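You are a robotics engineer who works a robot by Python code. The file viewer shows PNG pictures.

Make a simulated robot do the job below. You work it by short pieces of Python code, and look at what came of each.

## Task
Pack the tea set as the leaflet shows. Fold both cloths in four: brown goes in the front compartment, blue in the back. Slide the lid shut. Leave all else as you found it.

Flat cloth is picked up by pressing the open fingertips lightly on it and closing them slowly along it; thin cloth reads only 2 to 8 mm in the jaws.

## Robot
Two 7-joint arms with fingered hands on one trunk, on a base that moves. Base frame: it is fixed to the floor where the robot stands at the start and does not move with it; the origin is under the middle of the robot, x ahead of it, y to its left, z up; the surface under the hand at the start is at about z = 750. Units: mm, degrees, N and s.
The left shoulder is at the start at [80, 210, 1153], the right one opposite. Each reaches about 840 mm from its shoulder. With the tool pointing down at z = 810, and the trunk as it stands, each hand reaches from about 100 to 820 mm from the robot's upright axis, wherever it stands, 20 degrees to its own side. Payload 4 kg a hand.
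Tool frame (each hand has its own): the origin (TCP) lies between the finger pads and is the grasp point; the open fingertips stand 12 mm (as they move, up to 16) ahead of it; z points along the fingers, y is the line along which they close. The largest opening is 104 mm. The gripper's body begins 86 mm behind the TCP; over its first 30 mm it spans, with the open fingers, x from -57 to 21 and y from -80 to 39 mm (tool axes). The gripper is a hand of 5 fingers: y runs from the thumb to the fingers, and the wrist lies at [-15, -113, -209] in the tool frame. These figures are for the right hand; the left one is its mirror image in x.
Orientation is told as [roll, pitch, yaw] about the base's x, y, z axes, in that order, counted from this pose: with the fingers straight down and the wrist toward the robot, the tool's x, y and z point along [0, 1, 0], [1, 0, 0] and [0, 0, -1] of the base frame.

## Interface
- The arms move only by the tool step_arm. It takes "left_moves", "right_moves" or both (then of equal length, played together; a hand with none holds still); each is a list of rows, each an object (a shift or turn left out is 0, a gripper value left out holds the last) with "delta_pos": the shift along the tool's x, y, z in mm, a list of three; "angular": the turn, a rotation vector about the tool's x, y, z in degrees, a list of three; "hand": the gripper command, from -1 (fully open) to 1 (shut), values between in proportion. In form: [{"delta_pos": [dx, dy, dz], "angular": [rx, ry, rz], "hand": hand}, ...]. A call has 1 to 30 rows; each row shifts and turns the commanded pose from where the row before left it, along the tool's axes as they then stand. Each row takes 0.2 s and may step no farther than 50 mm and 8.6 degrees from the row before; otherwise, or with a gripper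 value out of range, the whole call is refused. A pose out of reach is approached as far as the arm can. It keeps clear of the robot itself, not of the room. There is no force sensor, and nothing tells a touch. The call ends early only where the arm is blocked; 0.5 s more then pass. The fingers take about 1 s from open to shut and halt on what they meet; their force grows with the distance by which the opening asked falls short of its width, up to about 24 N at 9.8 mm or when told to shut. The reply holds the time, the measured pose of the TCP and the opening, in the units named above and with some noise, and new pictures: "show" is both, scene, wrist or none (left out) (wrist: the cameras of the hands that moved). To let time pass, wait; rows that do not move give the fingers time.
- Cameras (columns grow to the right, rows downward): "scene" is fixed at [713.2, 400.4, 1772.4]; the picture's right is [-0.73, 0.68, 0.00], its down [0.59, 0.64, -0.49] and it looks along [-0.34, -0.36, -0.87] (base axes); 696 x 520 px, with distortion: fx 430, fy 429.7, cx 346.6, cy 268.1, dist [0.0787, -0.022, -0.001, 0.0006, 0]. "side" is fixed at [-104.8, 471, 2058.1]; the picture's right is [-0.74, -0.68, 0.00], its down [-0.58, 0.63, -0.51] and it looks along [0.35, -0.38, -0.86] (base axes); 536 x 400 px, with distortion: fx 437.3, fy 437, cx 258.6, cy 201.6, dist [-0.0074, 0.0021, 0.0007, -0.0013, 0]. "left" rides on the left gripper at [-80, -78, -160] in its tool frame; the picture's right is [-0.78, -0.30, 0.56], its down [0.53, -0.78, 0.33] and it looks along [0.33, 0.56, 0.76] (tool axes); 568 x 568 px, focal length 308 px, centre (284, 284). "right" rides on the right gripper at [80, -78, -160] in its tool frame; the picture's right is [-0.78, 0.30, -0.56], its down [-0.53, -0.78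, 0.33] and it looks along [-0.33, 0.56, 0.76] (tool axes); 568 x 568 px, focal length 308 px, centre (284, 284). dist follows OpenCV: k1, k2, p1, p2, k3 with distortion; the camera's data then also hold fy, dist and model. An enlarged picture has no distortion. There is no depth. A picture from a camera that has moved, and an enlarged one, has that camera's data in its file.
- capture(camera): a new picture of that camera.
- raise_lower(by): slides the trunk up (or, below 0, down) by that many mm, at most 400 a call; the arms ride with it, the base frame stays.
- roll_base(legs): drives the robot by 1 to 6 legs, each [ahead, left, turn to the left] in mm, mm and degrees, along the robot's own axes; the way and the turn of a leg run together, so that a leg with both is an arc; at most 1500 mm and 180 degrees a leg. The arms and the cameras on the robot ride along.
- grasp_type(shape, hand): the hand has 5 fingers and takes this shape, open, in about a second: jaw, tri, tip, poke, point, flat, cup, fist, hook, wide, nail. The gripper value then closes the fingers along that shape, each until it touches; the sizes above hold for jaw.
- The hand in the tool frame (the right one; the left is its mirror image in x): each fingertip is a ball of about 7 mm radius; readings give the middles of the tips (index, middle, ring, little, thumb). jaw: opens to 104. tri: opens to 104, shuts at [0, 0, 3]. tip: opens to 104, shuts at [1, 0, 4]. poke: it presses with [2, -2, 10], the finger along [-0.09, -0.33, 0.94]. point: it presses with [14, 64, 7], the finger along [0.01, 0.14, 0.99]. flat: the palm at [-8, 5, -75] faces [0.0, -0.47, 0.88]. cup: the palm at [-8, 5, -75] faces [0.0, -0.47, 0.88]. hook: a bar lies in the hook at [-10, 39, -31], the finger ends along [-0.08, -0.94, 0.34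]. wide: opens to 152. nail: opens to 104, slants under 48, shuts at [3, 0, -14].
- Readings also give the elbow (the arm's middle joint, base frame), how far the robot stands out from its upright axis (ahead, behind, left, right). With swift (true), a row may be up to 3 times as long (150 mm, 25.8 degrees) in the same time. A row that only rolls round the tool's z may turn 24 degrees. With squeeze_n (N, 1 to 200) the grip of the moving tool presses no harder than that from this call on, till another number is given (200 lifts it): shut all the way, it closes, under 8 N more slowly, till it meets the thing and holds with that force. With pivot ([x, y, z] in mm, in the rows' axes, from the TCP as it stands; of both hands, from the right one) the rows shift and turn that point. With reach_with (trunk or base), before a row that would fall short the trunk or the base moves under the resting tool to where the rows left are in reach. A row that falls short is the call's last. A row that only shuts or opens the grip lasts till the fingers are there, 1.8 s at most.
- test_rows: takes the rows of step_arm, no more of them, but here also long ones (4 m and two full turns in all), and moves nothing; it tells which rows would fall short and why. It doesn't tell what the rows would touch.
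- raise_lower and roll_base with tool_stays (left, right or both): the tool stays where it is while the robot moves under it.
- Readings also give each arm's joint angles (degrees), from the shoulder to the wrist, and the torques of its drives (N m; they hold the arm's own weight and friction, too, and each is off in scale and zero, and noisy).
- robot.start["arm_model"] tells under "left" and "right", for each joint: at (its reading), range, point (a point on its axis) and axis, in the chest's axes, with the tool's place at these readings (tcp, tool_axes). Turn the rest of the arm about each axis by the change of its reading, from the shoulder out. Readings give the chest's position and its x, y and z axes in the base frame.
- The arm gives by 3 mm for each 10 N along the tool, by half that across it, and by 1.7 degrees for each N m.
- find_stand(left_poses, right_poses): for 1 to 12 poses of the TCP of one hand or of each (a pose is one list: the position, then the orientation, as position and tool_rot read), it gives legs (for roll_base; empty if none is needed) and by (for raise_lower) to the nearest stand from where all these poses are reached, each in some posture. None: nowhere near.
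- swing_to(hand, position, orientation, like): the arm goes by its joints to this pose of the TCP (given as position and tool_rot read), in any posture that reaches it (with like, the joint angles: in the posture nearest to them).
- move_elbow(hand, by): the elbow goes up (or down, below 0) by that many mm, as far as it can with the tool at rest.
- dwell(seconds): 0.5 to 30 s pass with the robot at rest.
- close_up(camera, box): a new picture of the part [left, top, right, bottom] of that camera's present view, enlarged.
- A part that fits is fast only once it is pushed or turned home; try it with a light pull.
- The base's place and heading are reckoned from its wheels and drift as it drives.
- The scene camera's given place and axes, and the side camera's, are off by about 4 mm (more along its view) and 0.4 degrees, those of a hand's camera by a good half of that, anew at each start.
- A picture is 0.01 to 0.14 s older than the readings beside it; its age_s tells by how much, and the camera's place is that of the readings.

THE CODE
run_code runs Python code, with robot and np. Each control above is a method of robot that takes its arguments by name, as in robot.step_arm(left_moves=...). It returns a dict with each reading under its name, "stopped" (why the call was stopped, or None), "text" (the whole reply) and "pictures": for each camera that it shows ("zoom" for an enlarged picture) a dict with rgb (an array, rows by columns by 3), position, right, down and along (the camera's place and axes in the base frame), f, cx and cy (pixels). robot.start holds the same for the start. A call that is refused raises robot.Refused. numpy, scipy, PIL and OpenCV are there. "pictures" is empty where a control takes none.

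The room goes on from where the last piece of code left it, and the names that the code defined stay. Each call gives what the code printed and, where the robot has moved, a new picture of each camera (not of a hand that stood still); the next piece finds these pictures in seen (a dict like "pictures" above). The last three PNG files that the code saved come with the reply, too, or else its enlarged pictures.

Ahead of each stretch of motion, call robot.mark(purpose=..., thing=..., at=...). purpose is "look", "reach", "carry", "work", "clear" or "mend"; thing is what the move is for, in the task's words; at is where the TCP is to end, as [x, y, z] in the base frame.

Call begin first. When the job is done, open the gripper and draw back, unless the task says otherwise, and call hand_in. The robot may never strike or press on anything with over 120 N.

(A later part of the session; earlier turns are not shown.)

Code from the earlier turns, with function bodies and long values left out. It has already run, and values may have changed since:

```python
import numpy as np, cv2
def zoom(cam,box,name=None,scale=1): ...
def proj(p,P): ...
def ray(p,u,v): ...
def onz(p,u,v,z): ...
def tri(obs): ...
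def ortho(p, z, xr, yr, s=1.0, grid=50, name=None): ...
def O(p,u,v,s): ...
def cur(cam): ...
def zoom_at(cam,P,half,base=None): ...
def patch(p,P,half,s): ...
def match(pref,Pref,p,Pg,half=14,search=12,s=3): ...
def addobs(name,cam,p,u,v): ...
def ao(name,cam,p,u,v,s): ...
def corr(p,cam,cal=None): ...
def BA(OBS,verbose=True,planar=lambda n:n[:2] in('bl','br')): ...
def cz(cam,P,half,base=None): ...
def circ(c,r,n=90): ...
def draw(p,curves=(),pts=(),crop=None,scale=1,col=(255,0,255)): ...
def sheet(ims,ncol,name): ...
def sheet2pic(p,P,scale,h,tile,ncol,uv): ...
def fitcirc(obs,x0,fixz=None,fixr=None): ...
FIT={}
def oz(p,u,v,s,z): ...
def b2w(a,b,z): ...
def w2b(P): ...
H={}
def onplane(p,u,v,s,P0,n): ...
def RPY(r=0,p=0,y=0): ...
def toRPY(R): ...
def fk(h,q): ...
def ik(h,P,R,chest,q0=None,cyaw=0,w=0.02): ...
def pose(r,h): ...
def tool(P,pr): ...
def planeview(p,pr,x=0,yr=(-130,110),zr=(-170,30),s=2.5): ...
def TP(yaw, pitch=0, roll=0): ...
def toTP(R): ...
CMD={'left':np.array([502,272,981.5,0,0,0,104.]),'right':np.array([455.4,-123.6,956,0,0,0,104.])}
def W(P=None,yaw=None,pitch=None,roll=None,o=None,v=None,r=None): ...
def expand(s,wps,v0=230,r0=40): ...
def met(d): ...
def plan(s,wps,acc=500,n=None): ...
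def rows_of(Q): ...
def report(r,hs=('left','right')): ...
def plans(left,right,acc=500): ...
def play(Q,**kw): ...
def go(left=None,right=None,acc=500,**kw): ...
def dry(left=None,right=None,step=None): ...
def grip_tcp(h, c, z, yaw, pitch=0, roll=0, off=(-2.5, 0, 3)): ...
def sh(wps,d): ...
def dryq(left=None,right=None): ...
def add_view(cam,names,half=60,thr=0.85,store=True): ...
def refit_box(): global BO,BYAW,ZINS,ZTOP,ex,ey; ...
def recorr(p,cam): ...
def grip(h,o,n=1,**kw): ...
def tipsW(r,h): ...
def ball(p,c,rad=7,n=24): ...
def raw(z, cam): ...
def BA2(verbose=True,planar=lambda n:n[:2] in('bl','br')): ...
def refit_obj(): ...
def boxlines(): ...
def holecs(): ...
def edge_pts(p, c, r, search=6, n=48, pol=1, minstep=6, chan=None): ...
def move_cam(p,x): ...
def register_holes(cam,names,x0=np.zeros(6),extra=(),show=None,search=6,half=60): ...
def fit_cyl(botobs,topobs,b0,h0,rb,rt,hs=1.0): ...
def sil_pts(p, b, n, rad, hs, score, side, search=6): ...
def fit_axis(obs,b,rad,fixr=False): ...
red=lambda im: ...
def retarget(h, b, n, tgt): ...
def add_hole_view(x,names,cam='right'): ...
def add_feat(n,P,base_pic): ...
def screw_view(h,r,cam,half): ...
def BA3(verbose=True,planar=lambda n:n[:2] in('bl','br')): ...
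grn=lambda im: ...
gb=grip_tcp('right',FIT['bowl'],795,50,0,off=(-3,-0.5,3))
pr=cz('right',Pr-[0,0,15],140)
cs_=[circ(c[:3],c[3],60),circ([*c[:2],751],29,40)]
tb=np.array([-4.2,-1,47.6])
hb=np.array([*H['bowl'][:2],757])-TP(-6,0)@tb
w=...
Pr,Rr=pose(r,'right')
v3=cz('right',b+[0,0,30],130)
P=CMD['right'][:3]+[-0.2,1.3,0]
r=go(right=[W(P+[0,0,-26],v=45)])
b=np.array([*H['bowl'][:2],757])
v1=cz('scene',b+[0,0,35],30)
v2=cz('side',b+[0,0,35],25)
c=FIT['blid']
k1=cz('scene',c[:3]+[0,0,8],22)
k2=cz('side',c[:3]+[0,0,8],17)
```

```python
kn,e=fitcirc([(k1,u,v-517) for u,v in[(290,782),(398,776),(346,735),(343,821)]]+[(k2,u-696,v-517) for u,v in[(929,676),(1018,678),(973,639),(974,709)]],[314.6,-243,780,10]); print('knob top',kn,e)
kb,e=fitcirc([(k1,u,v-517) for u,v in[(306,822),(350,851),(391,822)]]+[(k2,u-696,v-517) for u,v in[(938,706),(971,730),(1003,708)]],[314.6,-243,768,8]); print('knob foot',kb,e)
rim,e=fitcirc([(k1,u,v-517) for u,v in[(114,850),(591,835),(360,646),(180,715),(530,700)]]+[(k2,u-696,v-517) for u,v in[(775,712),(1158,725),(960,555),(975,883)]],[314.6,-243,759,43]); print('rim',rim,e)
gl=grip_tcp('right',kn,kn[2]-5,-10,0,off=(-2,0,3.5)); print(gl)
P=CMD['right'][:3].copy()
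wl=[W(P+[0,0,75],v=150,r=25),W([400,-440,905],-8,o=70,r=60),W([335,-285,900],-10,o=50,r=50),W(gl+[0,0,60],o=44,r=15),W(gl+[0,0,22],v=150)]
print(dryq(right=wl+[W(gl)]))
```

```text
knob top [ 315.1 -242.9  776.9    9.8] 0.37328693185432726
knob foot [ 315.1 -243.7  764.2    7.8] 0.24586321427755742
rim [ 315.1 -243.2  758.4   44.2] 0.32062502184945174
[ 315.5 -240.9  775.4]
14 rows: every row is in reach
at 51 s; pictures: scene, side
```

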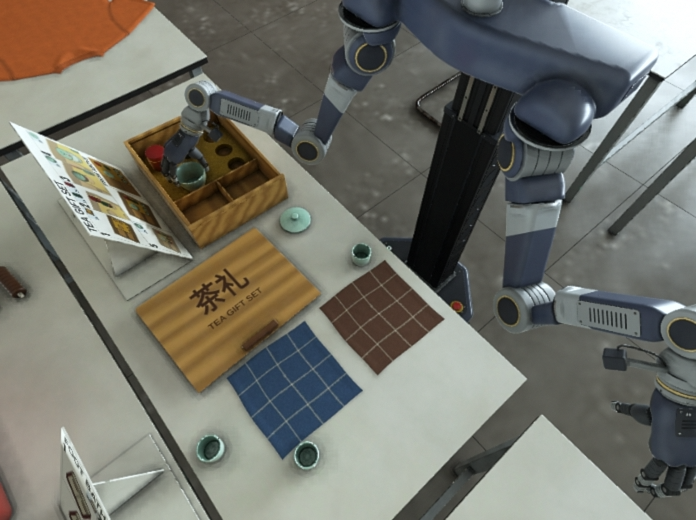

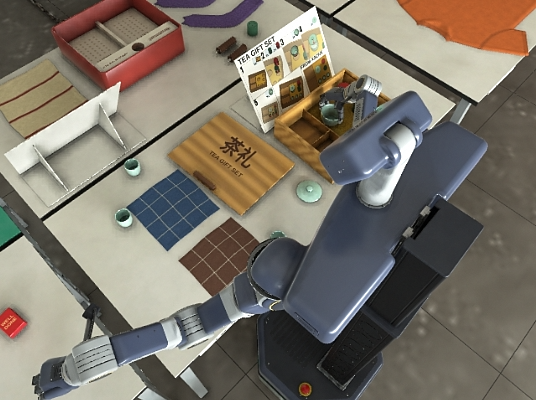

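```python
robot.mark(purpose='clear',thing='bowl',at=list(map(float,P+[0,0,75])))
r=grip('right',95)
robot.mark(purpose='reach',thing='bowl lid',at=list(map(float,gl)))
r=go(right=wl); print(r['right_fingertips'])
Pr,Rr=pose(r,'right')
pr=cz('right',Pr-[0,0,15],90); v1=cz('scene',b2w(48,-16,810),28); v2=cz('side',b2w(48,-16,810),22)
b=np.array([*H['bowl'][:2],813])
sheet([draw(pr,[circ(kn[:3],kn[3],30),circ(rim[:3],rim[3],60)]),draw(v1,[circ(b,41.7,60)]),draw(v2,[circ(b,41.7,60)])],2,'o1.png')
```

```text
right P [ 456.9 -539.5  805.1] ypr [-5.9 -0.1 -0. ] err [ 0.1 -0.2 -0.5] [0.  0.1 0.1] open 96.1 q [39.6, 31.1, 19.6, 71.0, 19.1, -77.6, -53.0] el [189.2, -293.1, 941.1]
t 52.4 chest [1.7, 0.8, 1208.7] base [-0.3, 2.7, 0.0] stopped None
right [[5.8, 54.3, 4.1], [-10.7, 54.1, 4.0], [-27.0, 54.8, -0.1], [-43.2, 54.0, -17.8], [0.9, -54.6, 3.1]]
right P [ 313.6 -242.   796.2] ypr [-10.2  -0.1   0.2] err [-1.9 -1.1 -1.2] [ 0.2  0.1 -0.2] open 42.9 q [14.3, -31.8, -0.5, 126.2, 2.6, -57.4, -4.3] el [-88.9, -168.0, 962.4]
t 55.9 chest [0.9, 1.4, 1207.1] base [-0.3, 2.7, 0.0] stopped None
[[4.5, 29.2, 4.6], [-10.9, 29.1, 3.3], [-27.8, 30.0, -0.1], [-42.2, 31.8, -11.8], [0.1, -29.5, 2.4]]
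at 56 s; pictures: scene, right, side, o1.png
```

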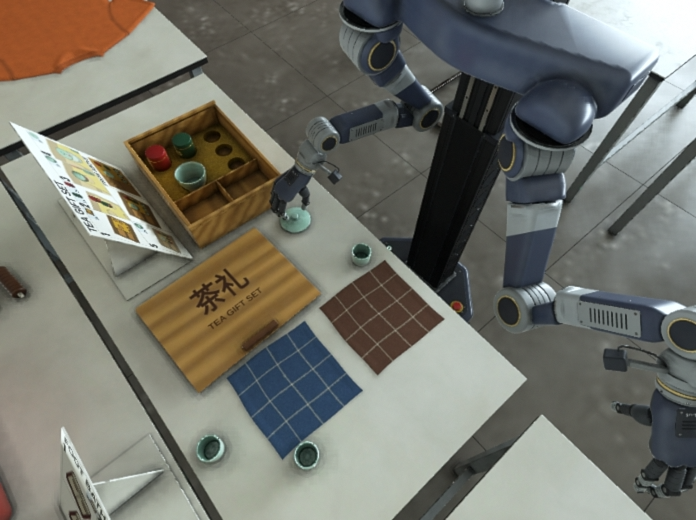

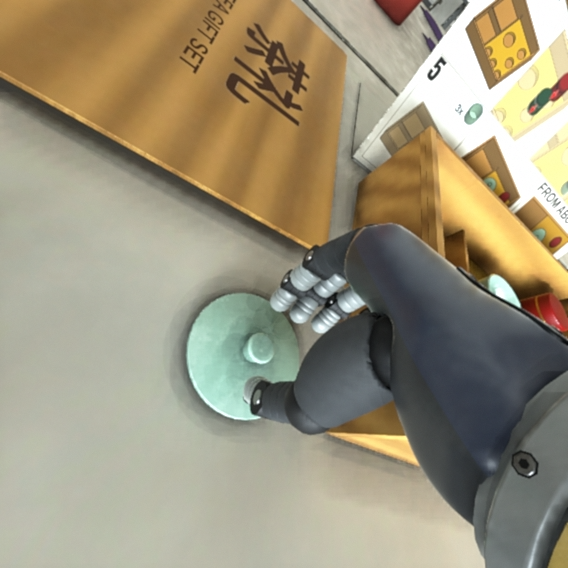

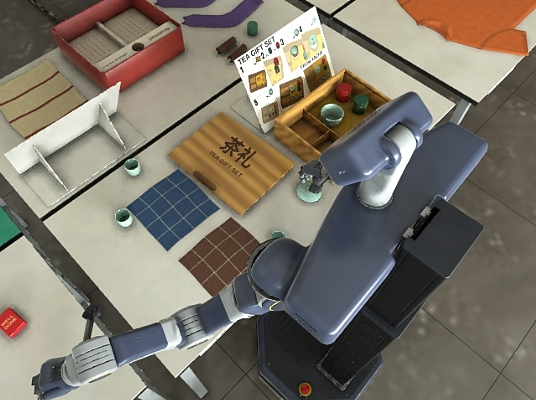

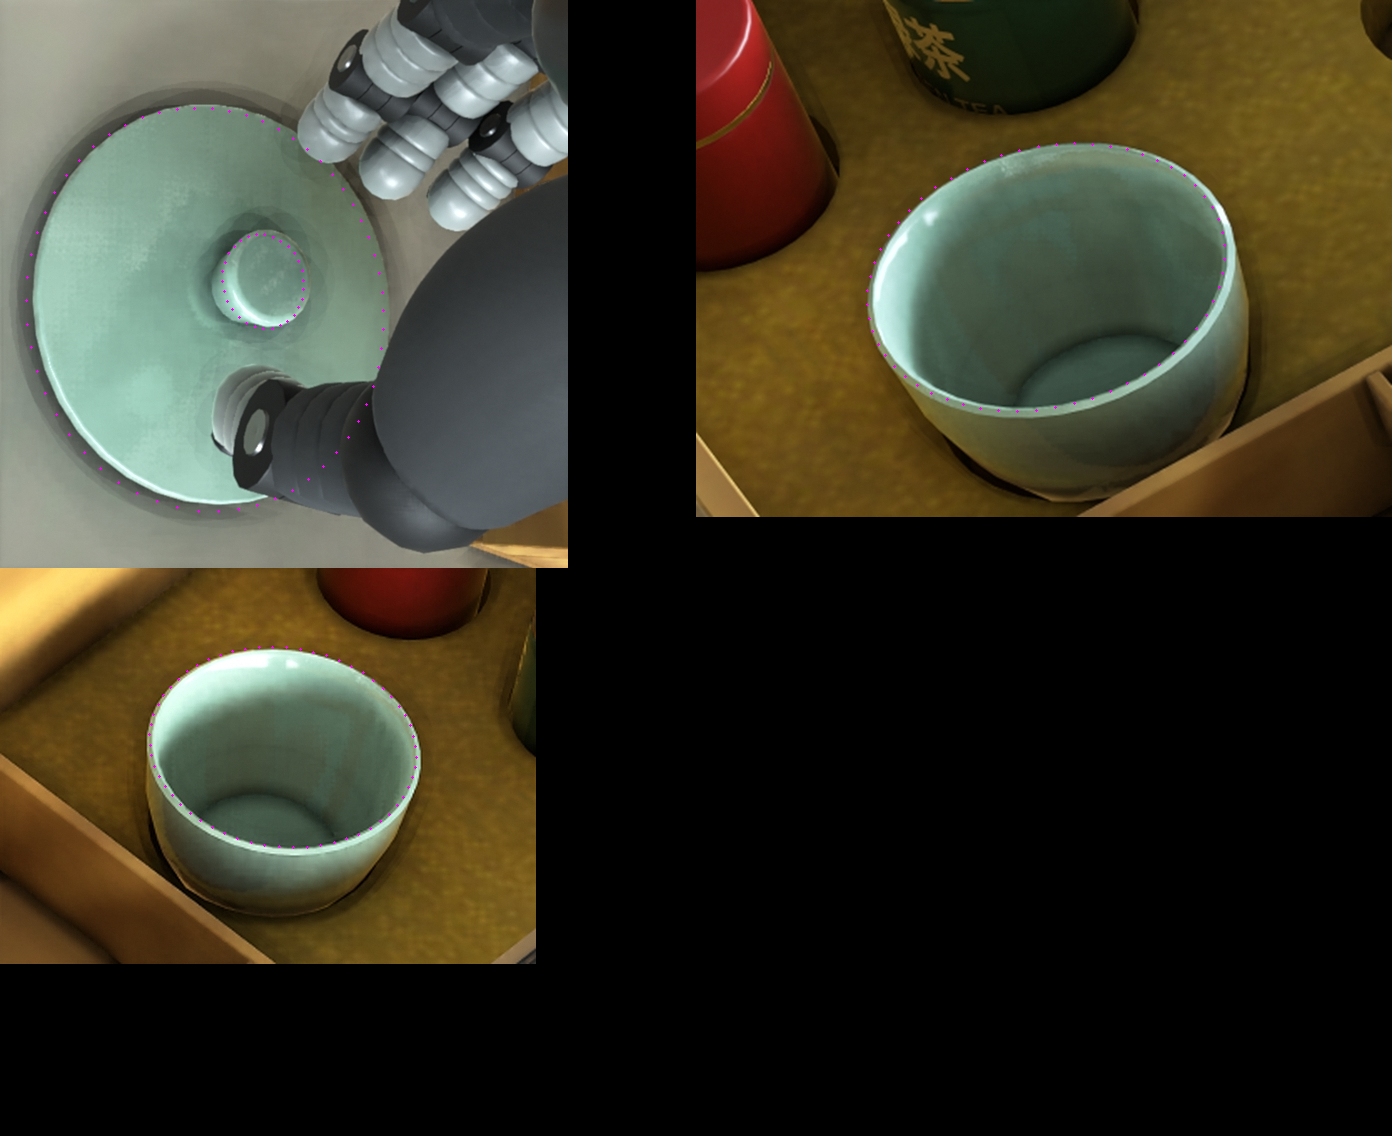

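```python
bw,e=fitcirc([(v1,u-696,v) for u,v in[(870,300),(1234,235),(1080,144),(1010,417),(1170,367),(950,183)]]+[(v2,u,v-568) for u,v in[(147,738),(421,762),(270,650),(295,856)]],[*b,41.7]); print('bowl rim',bw,e)
r=go(right=[W(gl+[1.8,0.9,0.3],v=80)])
r=grip('right',6,squeeze_n=9)
Pr,Rr=pose(r,'right')
pr=cz('right',Pr-[0,0,5],90); v1=cz('scene',Pr-[0,0,5],22); v2=cz('side',Pr-[0,0,5],17)
sheet([draw(v,[circ(kn[:3],kn[3],30),circ(rim[:3],rim[3],60)]) for v in(pr,v1,v2)],2,'o1.png')
```

```text
bowl rim [ 454.4 -544.3  811.3   42.7] 0.3988432764206209
right P [ 317.8 -240.9  775.7] ypr [-10.1  -0.1   0.2] err [ 0.5 -0.9 -0. ] [ 0.2  0.1 -0.1] open 42.9 q [14.2, -31.7, -1.0, 122.0, 2.1, -53.4, -4.0] el [-89.0, -168.0, 961.9]
t 56.7 chest [0.9, 1.4, 1207.1] base [-0.3, 2.7, 0.0] stopped None
right P [ 317.9 -240.8  775.4] ypr [-10.2  -0.1   0.2] err [ 0.6 -0.8 -0.3] [ 0.2  0.1 -0.2] open 10.9 q [14.3, -31.7, -1.1, 122.0, 2.0, -53.3, -4.0] el [-89.0, -168.0, 961.9]
t 58.2 chest [0.9, 1.4, 1207.1] base [-0.3, 2.7, 0.0] stopped None
right [[6.0, 9.6, 4.8], [-11.2, 14.5, 3.9], [-28.9, 5.7, 0.5], [-43.3, 9.2, -11.2], [0.1, -13.6, 3.5]]
at 58 s; pictures: scene, right, side, o1.png
```

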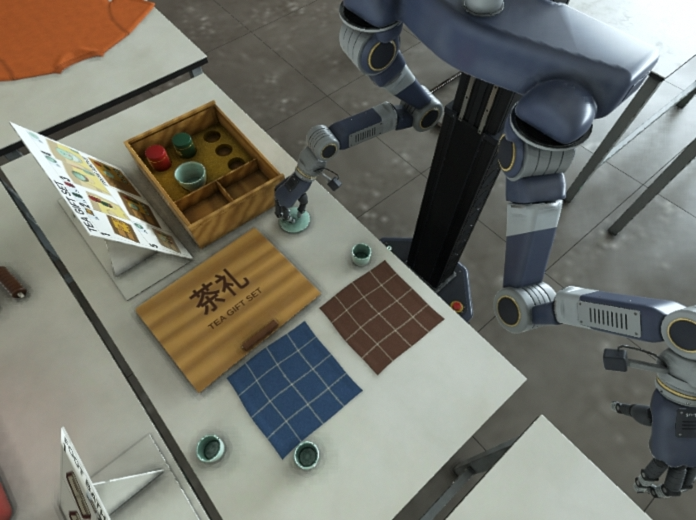

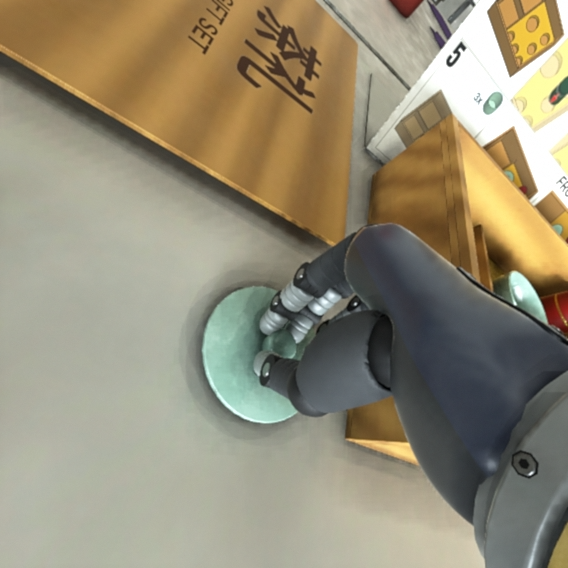

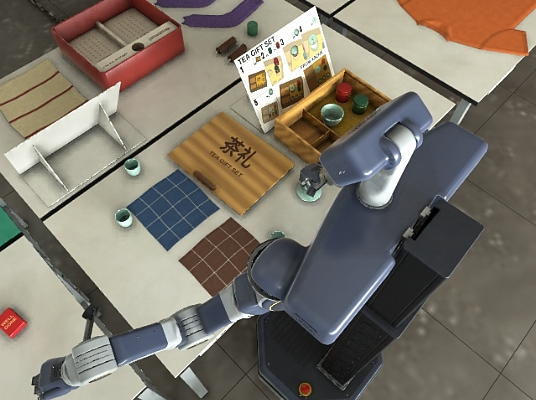

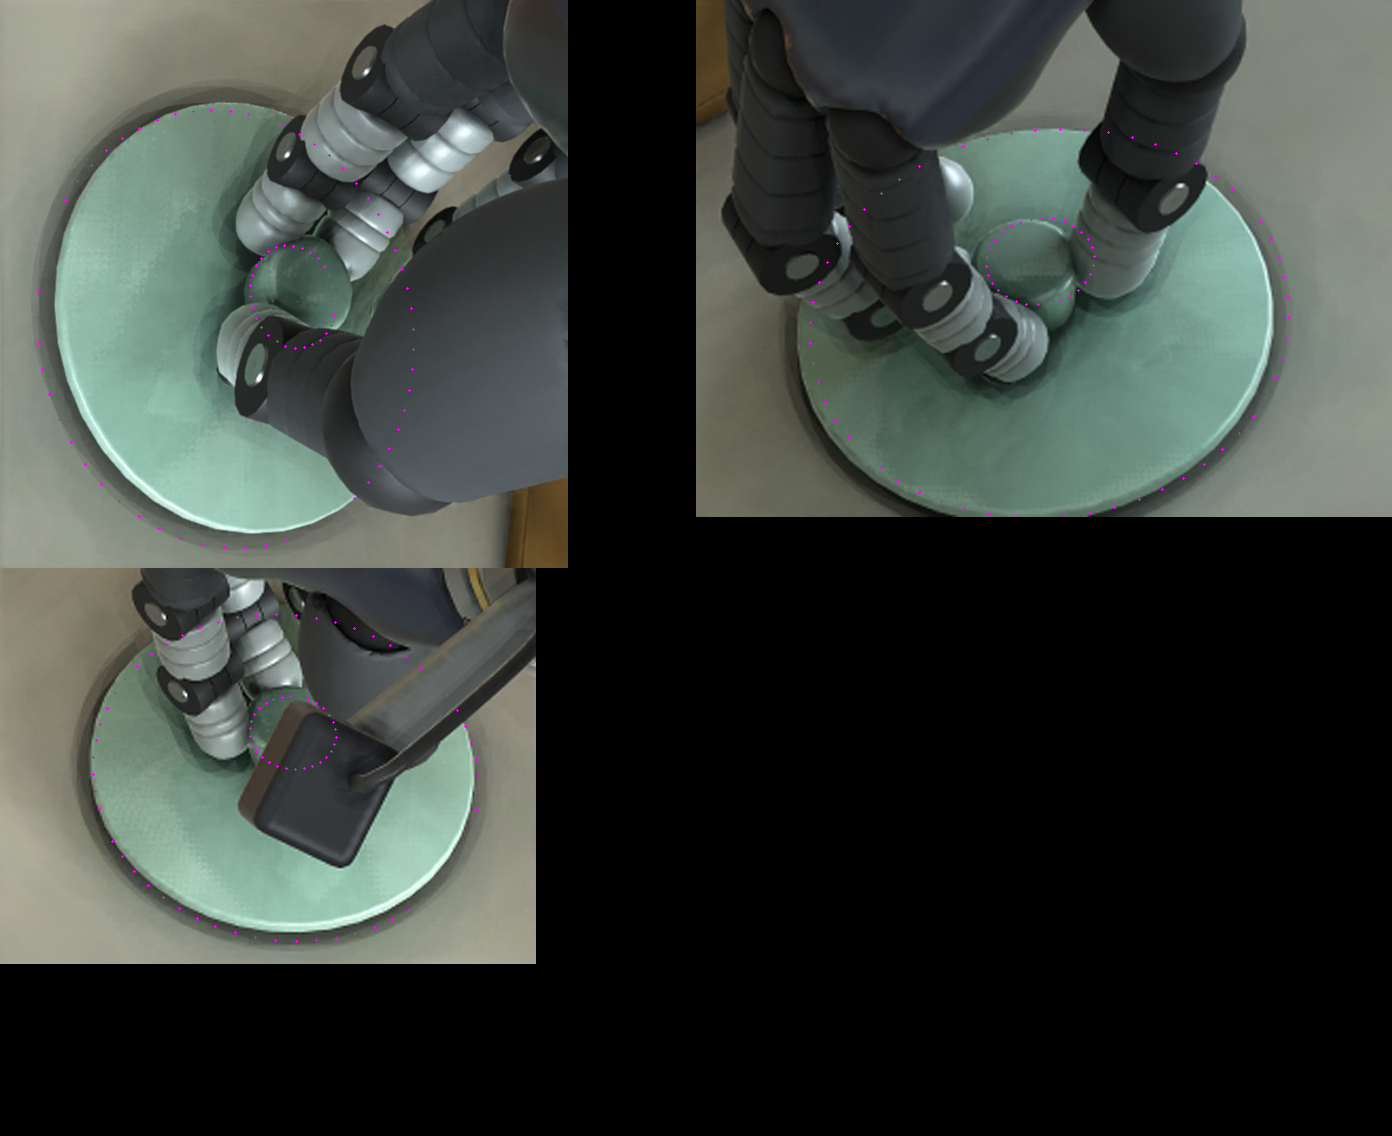

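```python
tl=np.array([-4.6,-1,17.0])
hl=np.array([bw[0],bw[1],815])-TP(-10,0)@tl; print(hl)
w=[W(CMD['right'][:3]+[4,0,75],v=140,r=30),W([350,-290,905],r=50),W(hl+[-12,25,72],r=40),W(hl+[0,0,40],r=8),W(hl+[0,0,14],v=100)]
print(dryq(right=w+[W(hl)]))
robot.mark(purpose='carry',thing='bowl lid',at=list(map(float,hl)))
r=go(right=w); print(r['right_fingertips'])
Pr,Rr=pose(r,'right'); b=Pr+Rr@tl; print(b)
v1=cz('scene',b,26); v2=cz('side',b,20); v3=cz('right',b,110)
sheet([draw(v,[circ(b,44.2,60),circ(bw[:3],bw[3],30)]) for v in(v1,v2,v3)],2,'o1.png')
```

```text
[ 456.2 -539.9  832. ]
14 rows: every row is in reach
right P [ 456.6 -539.9  845.7] ypr [-10.   -0.2  -0.2] err [ 0.4  0.  -0.3] [-0.2  0.2  0. ] open 11.7 q [38.4, 32.6, 19.8, 77.2, 16.0, -82.4, -46.3] el [200.5, -295.5, 946.4]
t 61.6 chest [3.4, 0.6, 1207.8] base [-0.3, 2.7, 0.0] stopped None
[[7.0, 10.1, 3.9], [-11.2, 14.5, 3.9], [-28.9, 5.7, 0.5], [-43.3, 9.2, -11.2], [0.1, -13.6, 3.5]]
[ 454.7 -544.3  828.7]
at 62 s; pictures: scene, right, side, o1.png
```

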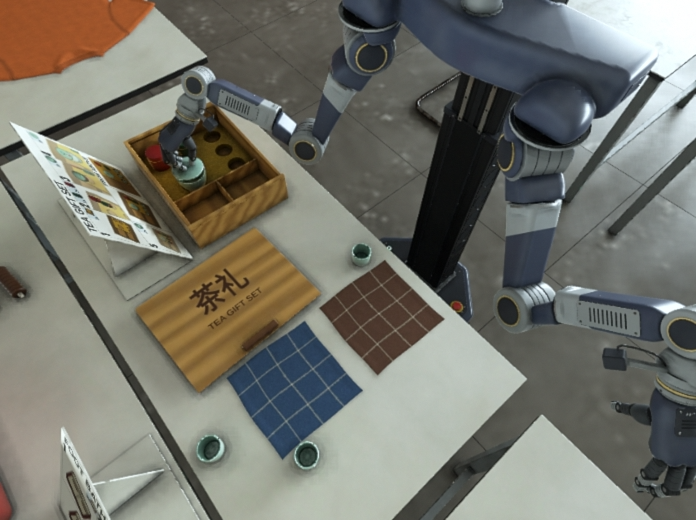

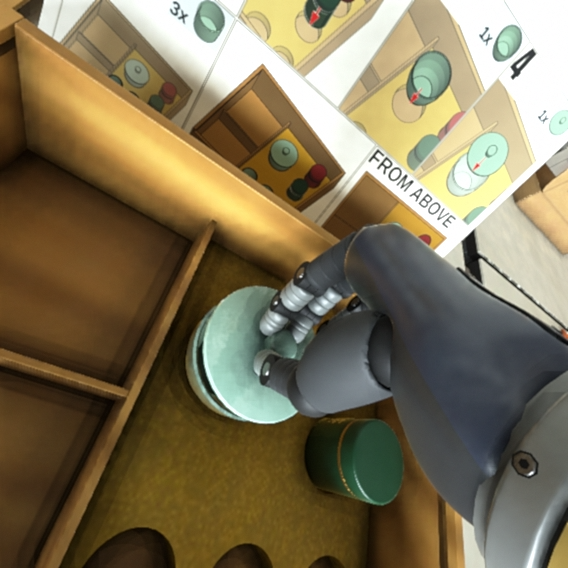

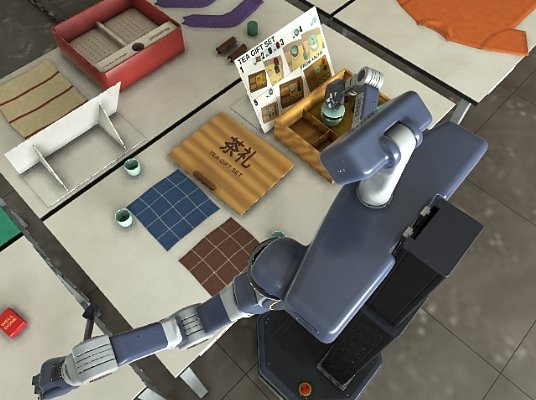

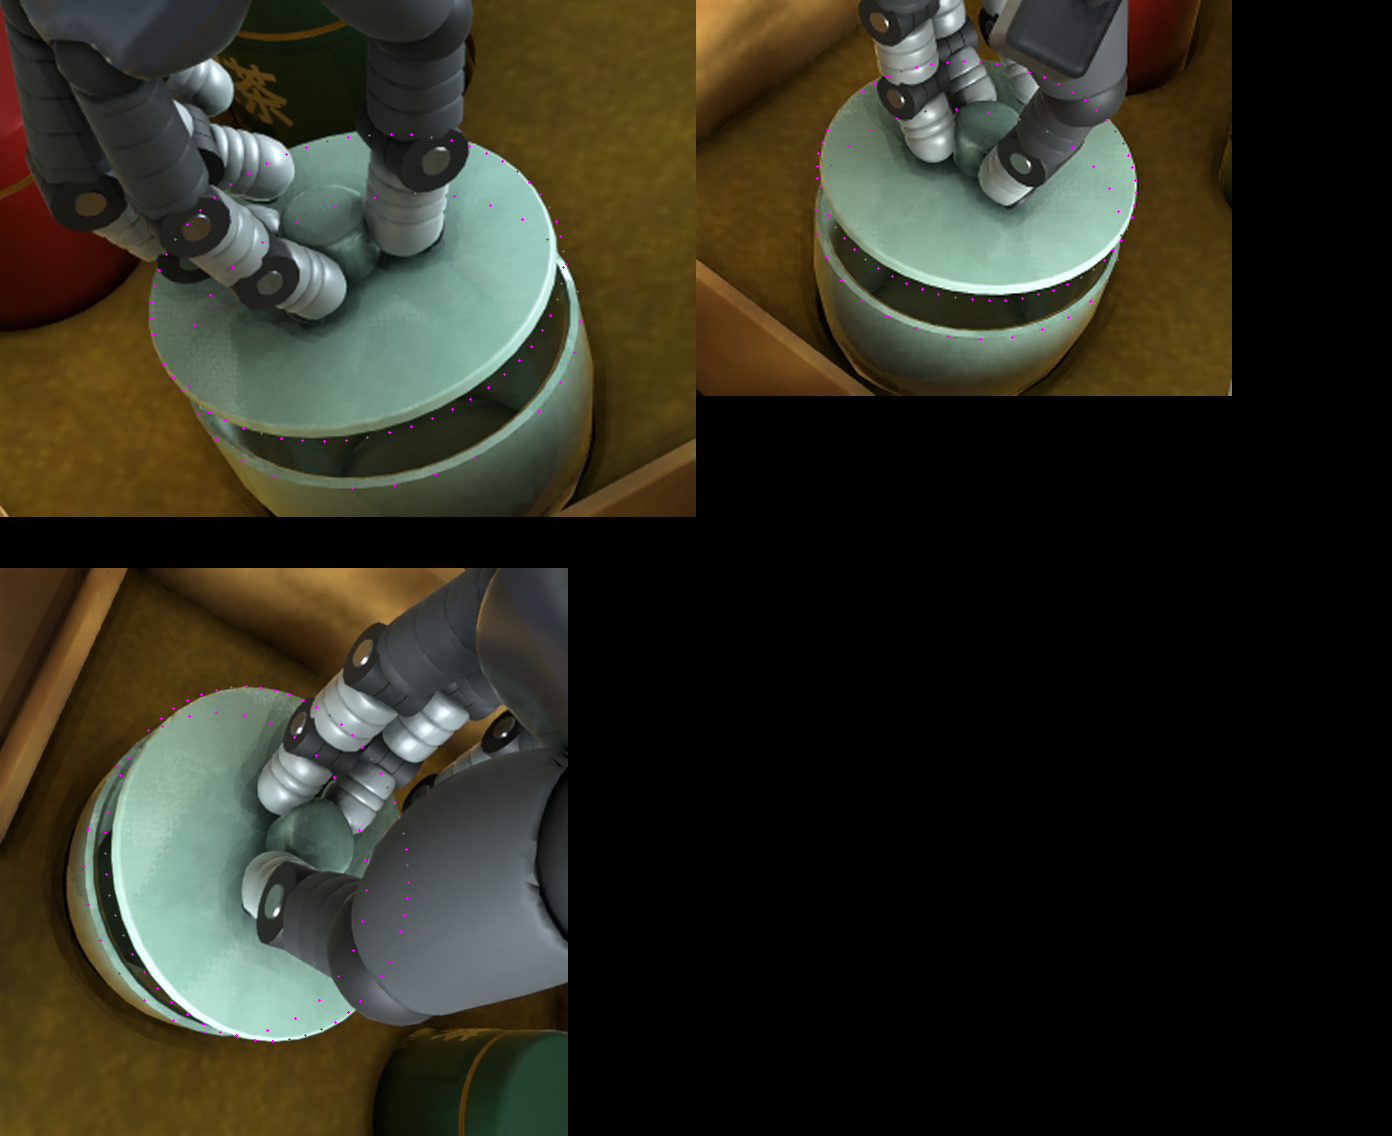

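```python
P=CMD['right'][:3]+[-0.3,0.8,-14]
r=go(right=[W(P,v=35)]); print(r['right_joint torques'],r['right_fingertips'])
robot.mark(purpose='clear',thing='bowl lid',at=list(map(float,P+[0,0,50])))
r=grip('right',36)
b=np.array([bw[0],bw[1],815])
v1=cz('scene',b,26); v2=cz('side',b,20); v3=cz('right',b,110)
sheet([draw(v,[circ(b,44.2,60)]) for v in(v1,v2,v3)],2,'o1.png')
c=FIT['cup1']
for yw in(0,15,30):
    gc=grip_tcp('right',c,779,yw,0,off=(-4,-1,3)); hc=grip_tcp('right',H['c3'],785,25,0,off=(-4,-1,3))
    wc=[W(P+[0,0,50],v=150,r=25),W([400,-400,900],-5,o=60,r=60),W([330,-200,890],yw/2,o=74,r=80),W(gc+[0,0,75],yw,o=76,r=25),W(gc+[0,0,30],v=150)]
    print(yw,dryq(right=wc+[W(gc,r=0),W(gc+[5,0,60]),W([340,-260,905],20,r=80),W(hc+[5,30,125],25),W(hc+[0,0,70],r=10),W(hc)]))
```

```text
right P [ 456.5 -539.2  832. ] ypr [-10.   -0.3  -0.1] err [ 0.6 -0.1  0. ] [-0.   0.3  0. ] open 11.6 q [38.1, 31.4, 19.9, 76.2, 16.4, -80.3, -46.8] el [193.6, -289.9, 941.8]
t 62.7 chest [3.4, 0.6, 1207.8] base [-0.3, 2.7, 0.0] stopped None
[1.12, 14.1, -0.6, 5.17, 0.73, 0.54, -0.04] [[5.7, 10.0, 4.2], [-11.2, 14.5, 3.9], [-28.9, 5.7, 0.5], [-43.3, 9.2, -11.2], [0.1, -13.6, 3.5]]
right P [ 456.2 -539.1  833.7] ypr [-10.   -0.2  -0.2] err [0.3 0.  1.7] [-0.2  0.2  0. ] open 35.1 q [38.2, 31.5, 19.9, 76.2, 16.4, -80.3, -46.8] el [195.3, -290.9, 941.3]
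t 64.0 chest [3.3, 0.7, 1207.8] base [-0.3, 2.7, 0.0] stopped None
right [[5.5, 25.3, 4.3], [-11.2, 24.4, 3.8], [-27.8, 26.0, 1.0], [-43.7, 28.3, -12.6], [-0.2, -26.7, 2.6]]
0 35 rows: every row is in reach
15 35 rows: every row is in reach
30 35 rows: every row is in reach
at 64 s; pictures: scene, right, side, o1.png
```

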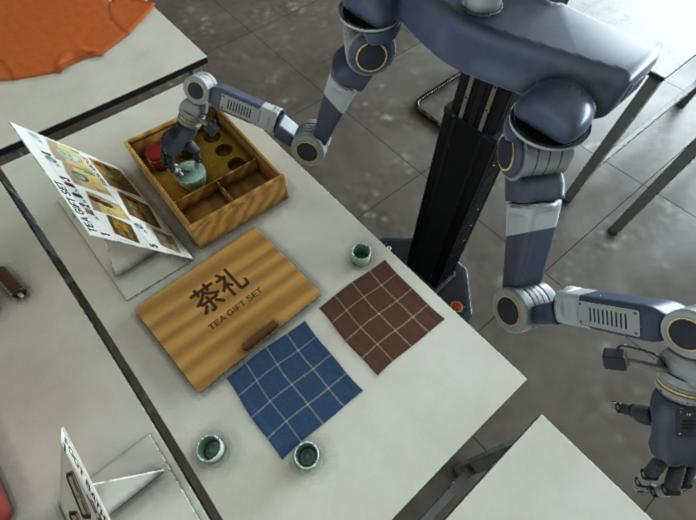

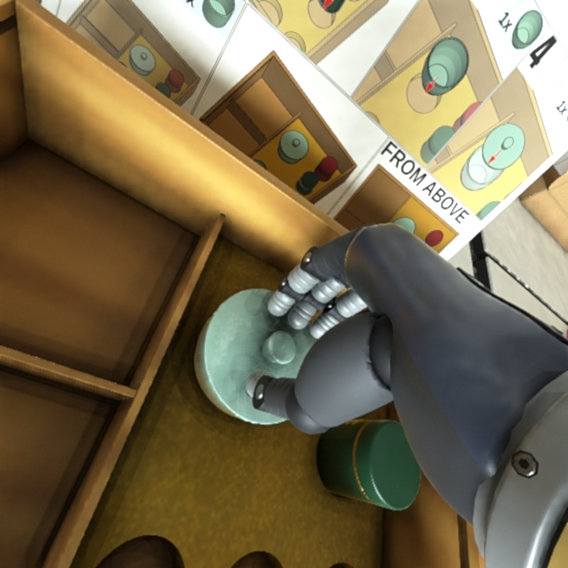

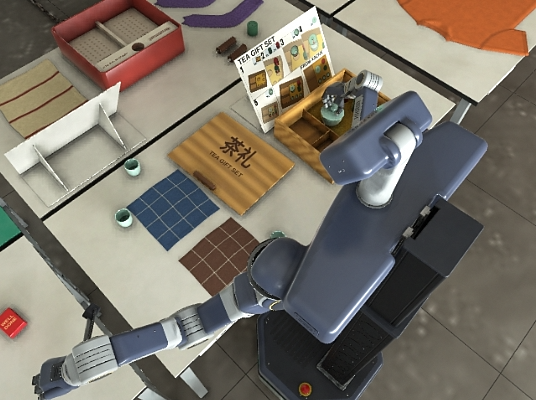

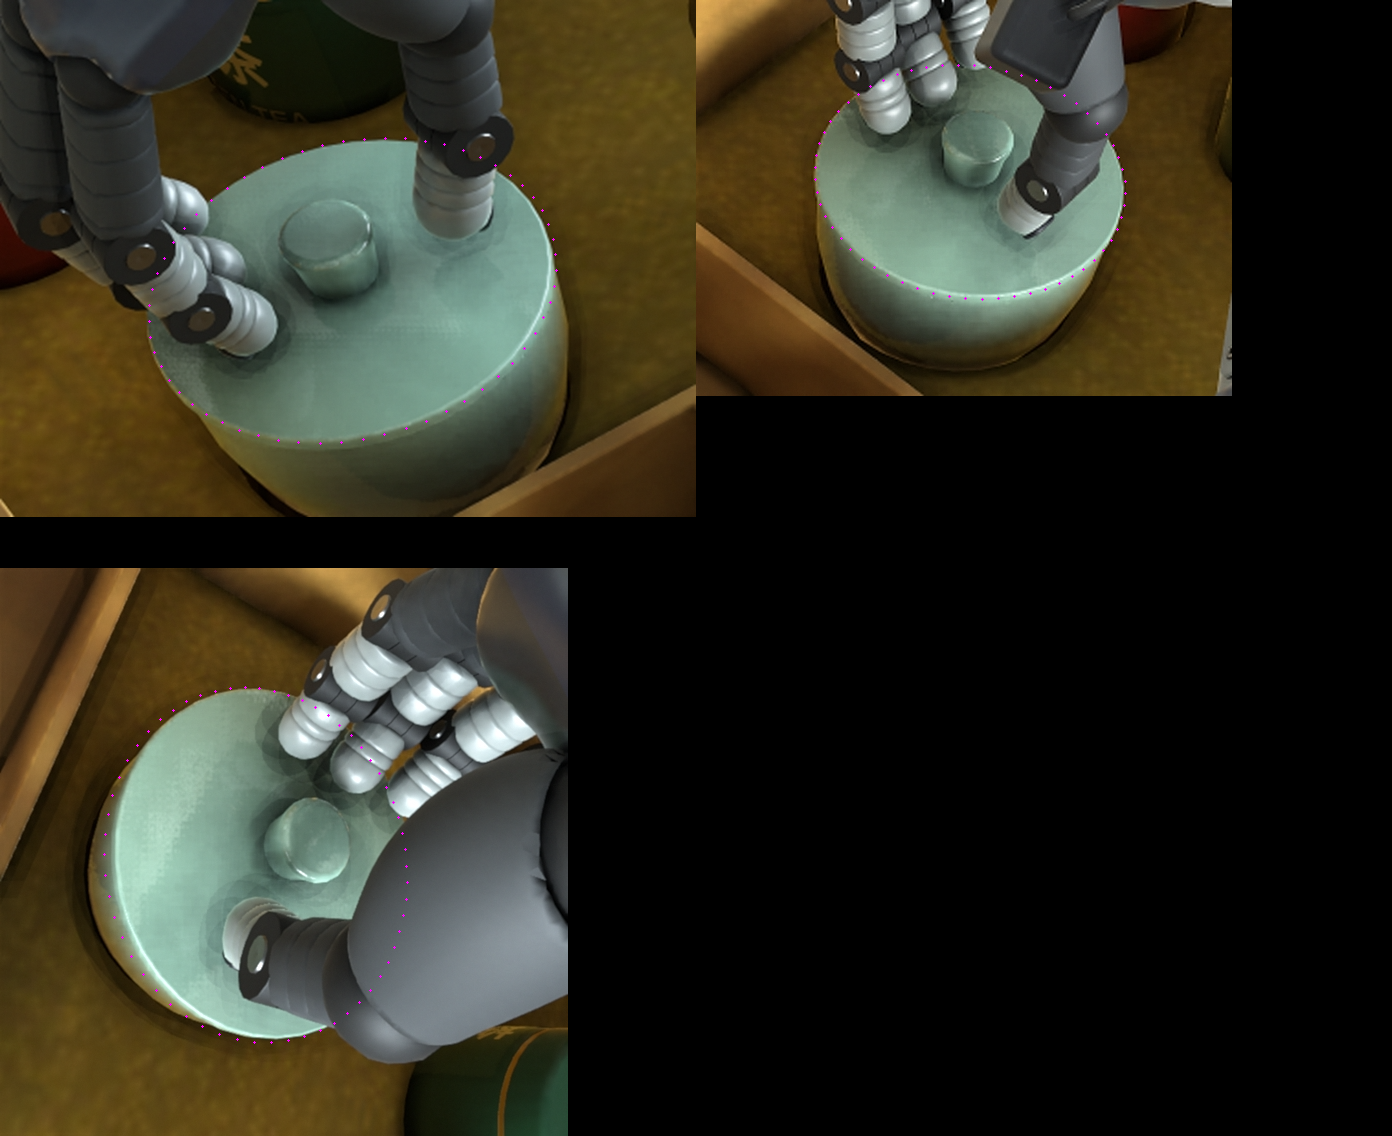

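```python
yw=30
gc=grip_tcp('right',c,780,yw,0,off=(-4,-1,3.5)); hc=grip_tcp('right',H['c3'],786,35,0,off=(-4,-1,3.5))
wc=[W(P+[0,0,50],v=150,r=25),W([400,-400,900],-5,o=60,r=60),W([330,-200,890],yw/2,o=74,r=80),W(gc+[0,0,75],yw,o=76,r=25),W(gc+[0,0,30],v=150)]
s=dryq(right=wc+[W(gc,r=0),W(gc+[5,0,60]),W([340,-260,905],20,r=80),W(hc+[8,30,125],35),W(hc+[0,0,80],r=10),W(hc)]); print(s)
robot.mark(purpose='reach',thing='cup',at=list(map(float,gc)))
r=go(right=wc)
Pr,Rr=pose(r,'right')
pr=cz('right',Pr-[0,0,25],100); v1=cz('scene',b,26)
sheet([draw(pr,[circ([*c[:2],793.5],c[3],50),circ([*c[:2],751],21,30)]),draw(v1,[circ(b,44.2,60)])],2,'o1.png')
```

```text
35 rows: every row is in reach
right P [265.4 -17.4 814. ] ypr [30.2 -0.4  0.1] err [ 1.5 -1.2  0.5] [-0.1  0.4  0.2] open 75.2 q [-6.1, -28.5, -31.4, 125.1, -15.5, -63.1, 1.7] el [-76.1, -237.5, 950.2]
t 68.5 chest [1.8, 2.1, 1207.2] base [-0.3, 2.7, 0.0] stopped None
at 69 s; pictures: scene, right, side, o1.png
```

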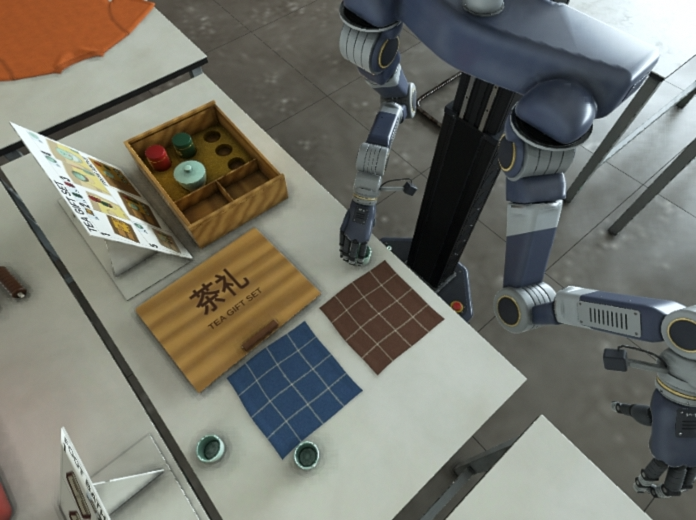

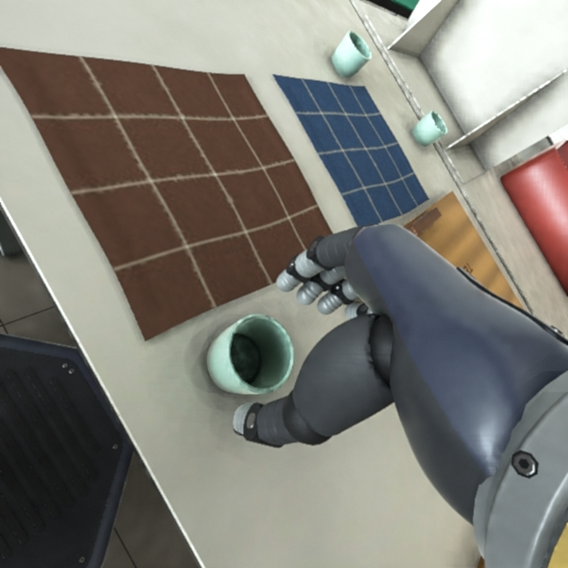

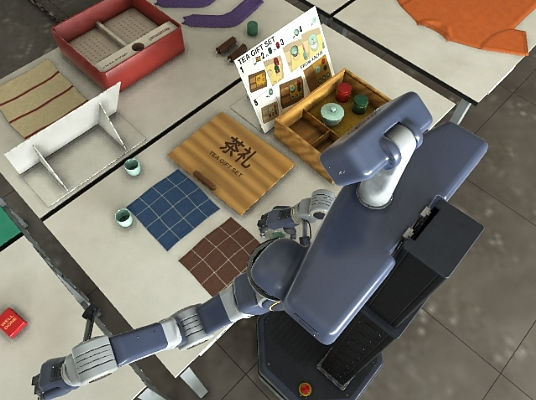

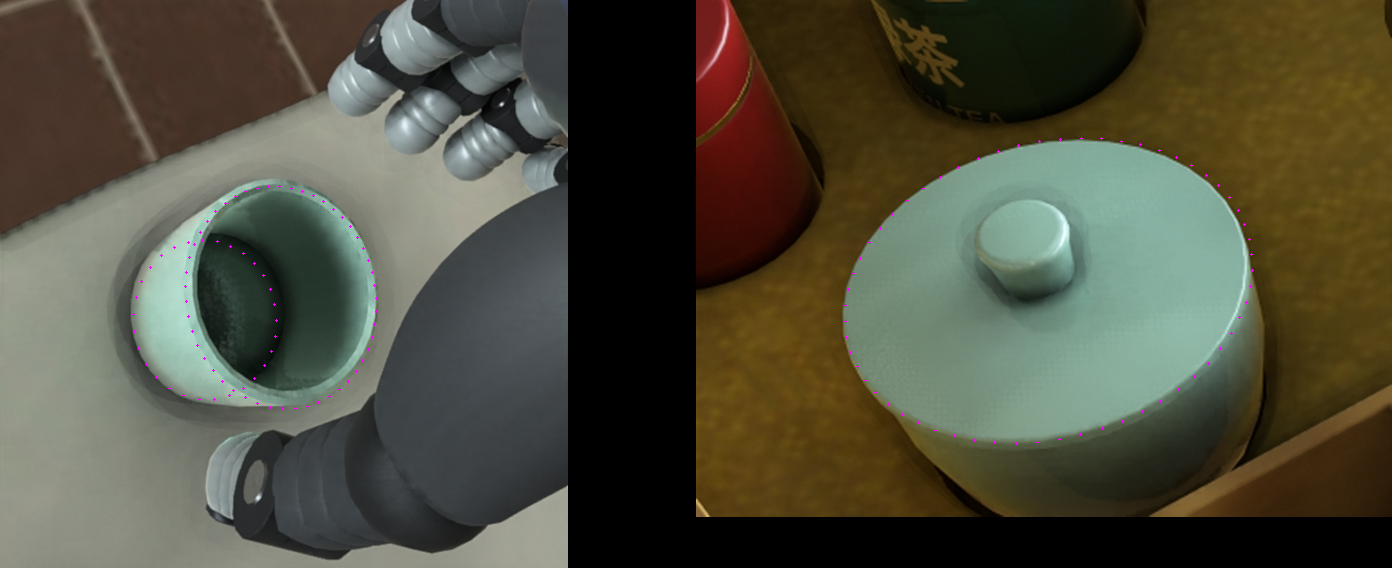

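```python
r=go(right=[W(gc+[0,1.2,0.5],o=70,v=100)])
r=grip('right',40,squeeze_n=10)
Pr,Rr=pose(r,'right')
pr=cz('right',Pr-[0,0,15],100); v2=planeview(cz('side',Pr+[0,0,30],30),(Pr,Rr),0,yr=(-90,90),zr=(-110,50),s=3.5)
sheet([draw(pr,[circ([*c[:2],793.5],c[3],50),circ([*c[:2],751],21,30)]),v2],2,'o1.png')
print(tool(np.array([*c[:2],751]),(Pr,Rr)))
```

```text
right P [264.7 -15.  783.8] ypr [30.2 -0.4  0.1] err [ 0.8 -0.  -0.2] [-0.1  0.4  0.2] open 69.9 q [-6.5, -29.9, -29.4, 120.1, -15.2, -56.6, 1.9] el [-82.8, -239.5, 956.8]
t 69.6 chest [1.8, 2.1, 1207.2] base [-0.3, 2.7, 0.0] stopped None
right P [264.2 -16.1 783.5] ypr [30.2 -0.4  0.1] err [ 0.3 -1.1 -0.5] [-0.1  0.4  0.2] open 43.2 q [-6.5, -30.1, -29.2, 120.1, -15.1, -56.4, 1.7] el [-82.8, -239.5, 956.8]
t 70.9 chest [1.8, 2.0, 1207.2] base [-0.3, 2.7, 0.0] stopped None
right [[6.9, 27.8, 4.7], [-10.6, 29.5, 3.7], [-28.1, 24.0, 0.1], [-42.0, 25.7, -13.2], [-0.6, -29.7, 2.7]]
[-4.  -1.1 32.5]
at 71 s; pictures: scene, right, side, o1.png
```

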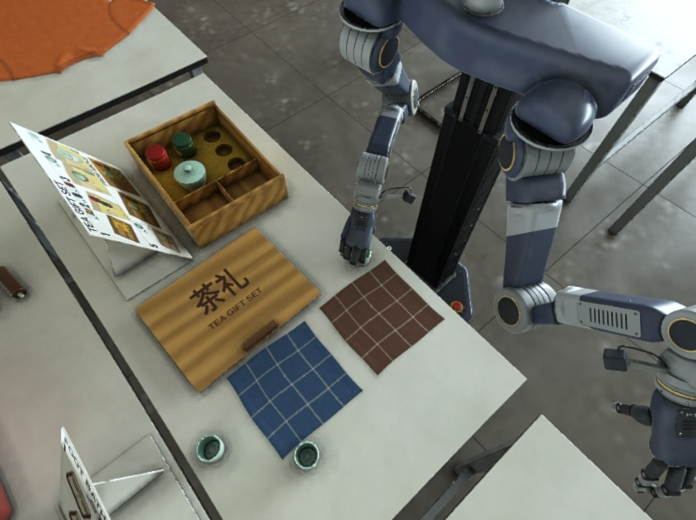

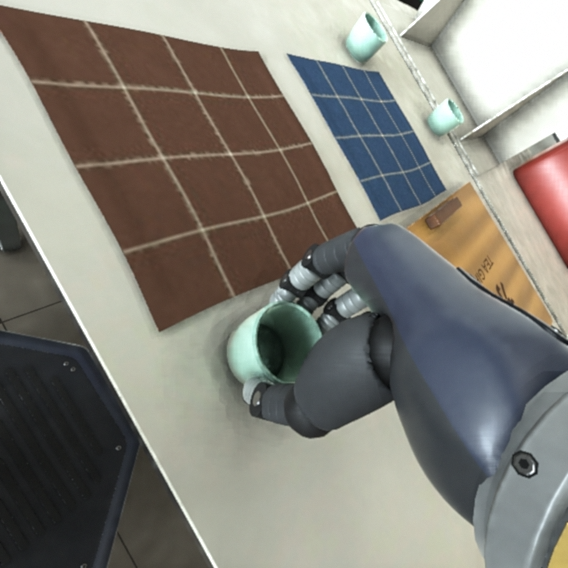

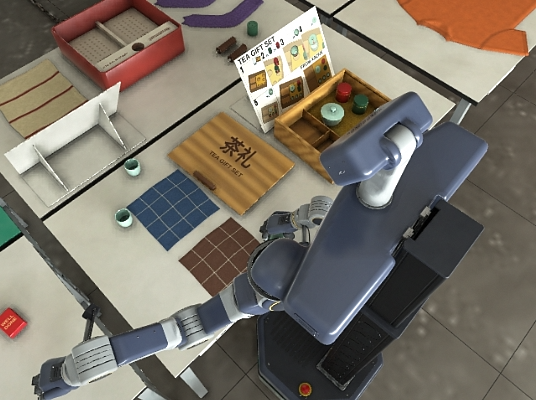

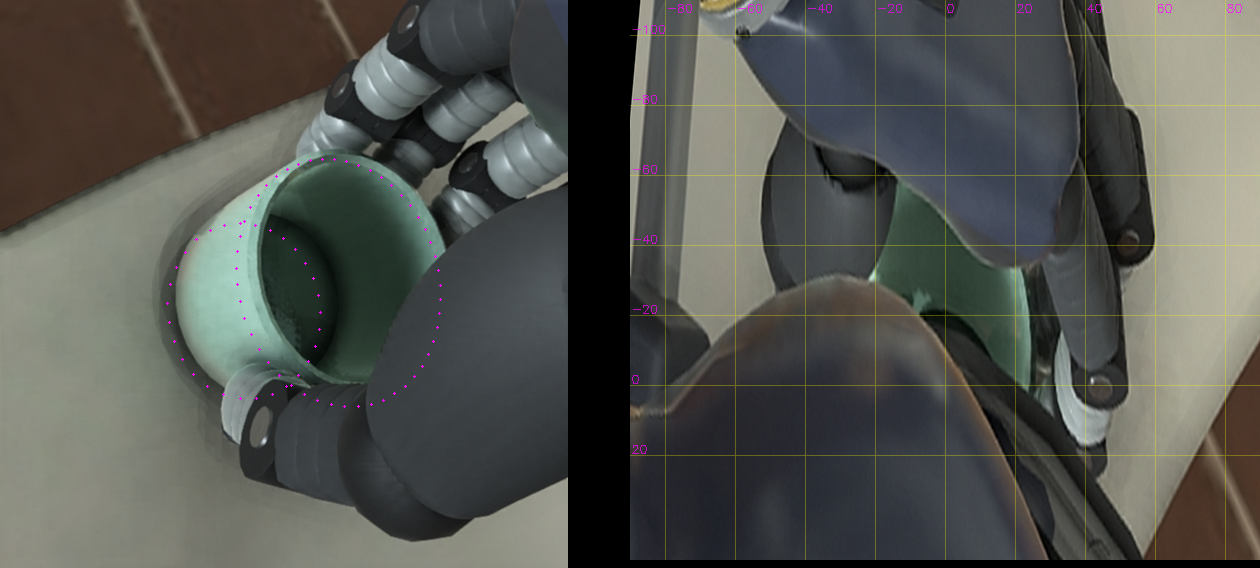

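```python
tcp_=np.array([-5.5,0,32.5])
hc=np.array([*H['c3'][:2],757])-TP(40,0)@tcp_; print(hc)
w=[W(CMD['right'][:3]+[5,-3,60],v=160,r=30),W([345,-260,905],25,r=80),W(hc+[8,25,118],40,r=40),W(hc+[0,0,80],r=10),W(hc+[0,0,27],v=110)]
s=dryq(right=w+[W(hc)]); print(s)
if 'every row' in s:
    robot.mark(purpose='carry',thing='cup',at=list(map(float,hc)))
    r=go(right=w); print(r['right_fingertips'],r['right_joint torques'])
    Pr,Rr=pose(r,'right'); b=Pr+Rr@tcp_; print(b)
    v1=cz('scene',b+[0,0,35],30); v3=cz('right',b+[0,0,20],130)
    sheet([draw(v,[circ(b+[0,0,42.5],25.5,50),circ(b,20,30)]+holecs()+boxlines()) for v in(v1,v3)],2,'o1.png')
```

```text
[ 307.3 -655.5  789.5]
21 rows: every row is in reach
right P [ 308.4 -655.3  816.4] ypr [40.1  0.1  0.1] err [ 1.1  0.2 -0.1] [ 0.1 -0.   0.1] open 42.8 q [79.2, 61.2, -23.9, 22.8, 55.7, -95.8, -110.7] el [121.9, -459.2, 1046.0]
t 76.5 chest [2.3, -0.5, 1206.3] base [-0.3, 2.7, 0.0] stopped None
[[6.4, 27.0, 3.5], [-10.6, 29.5, 3.7], [-27.7, 21.7, 0.3], [-41.9, 23.7, -13.0], [0.8, -31.7, 3.4]] [1.23, 17.92, 0.98, 4.9, 0.89, -0.34, 0.08]
[ 311.9 -659.4  783.9]
at 76 s; pictures: scene, right, side, o1.png
```

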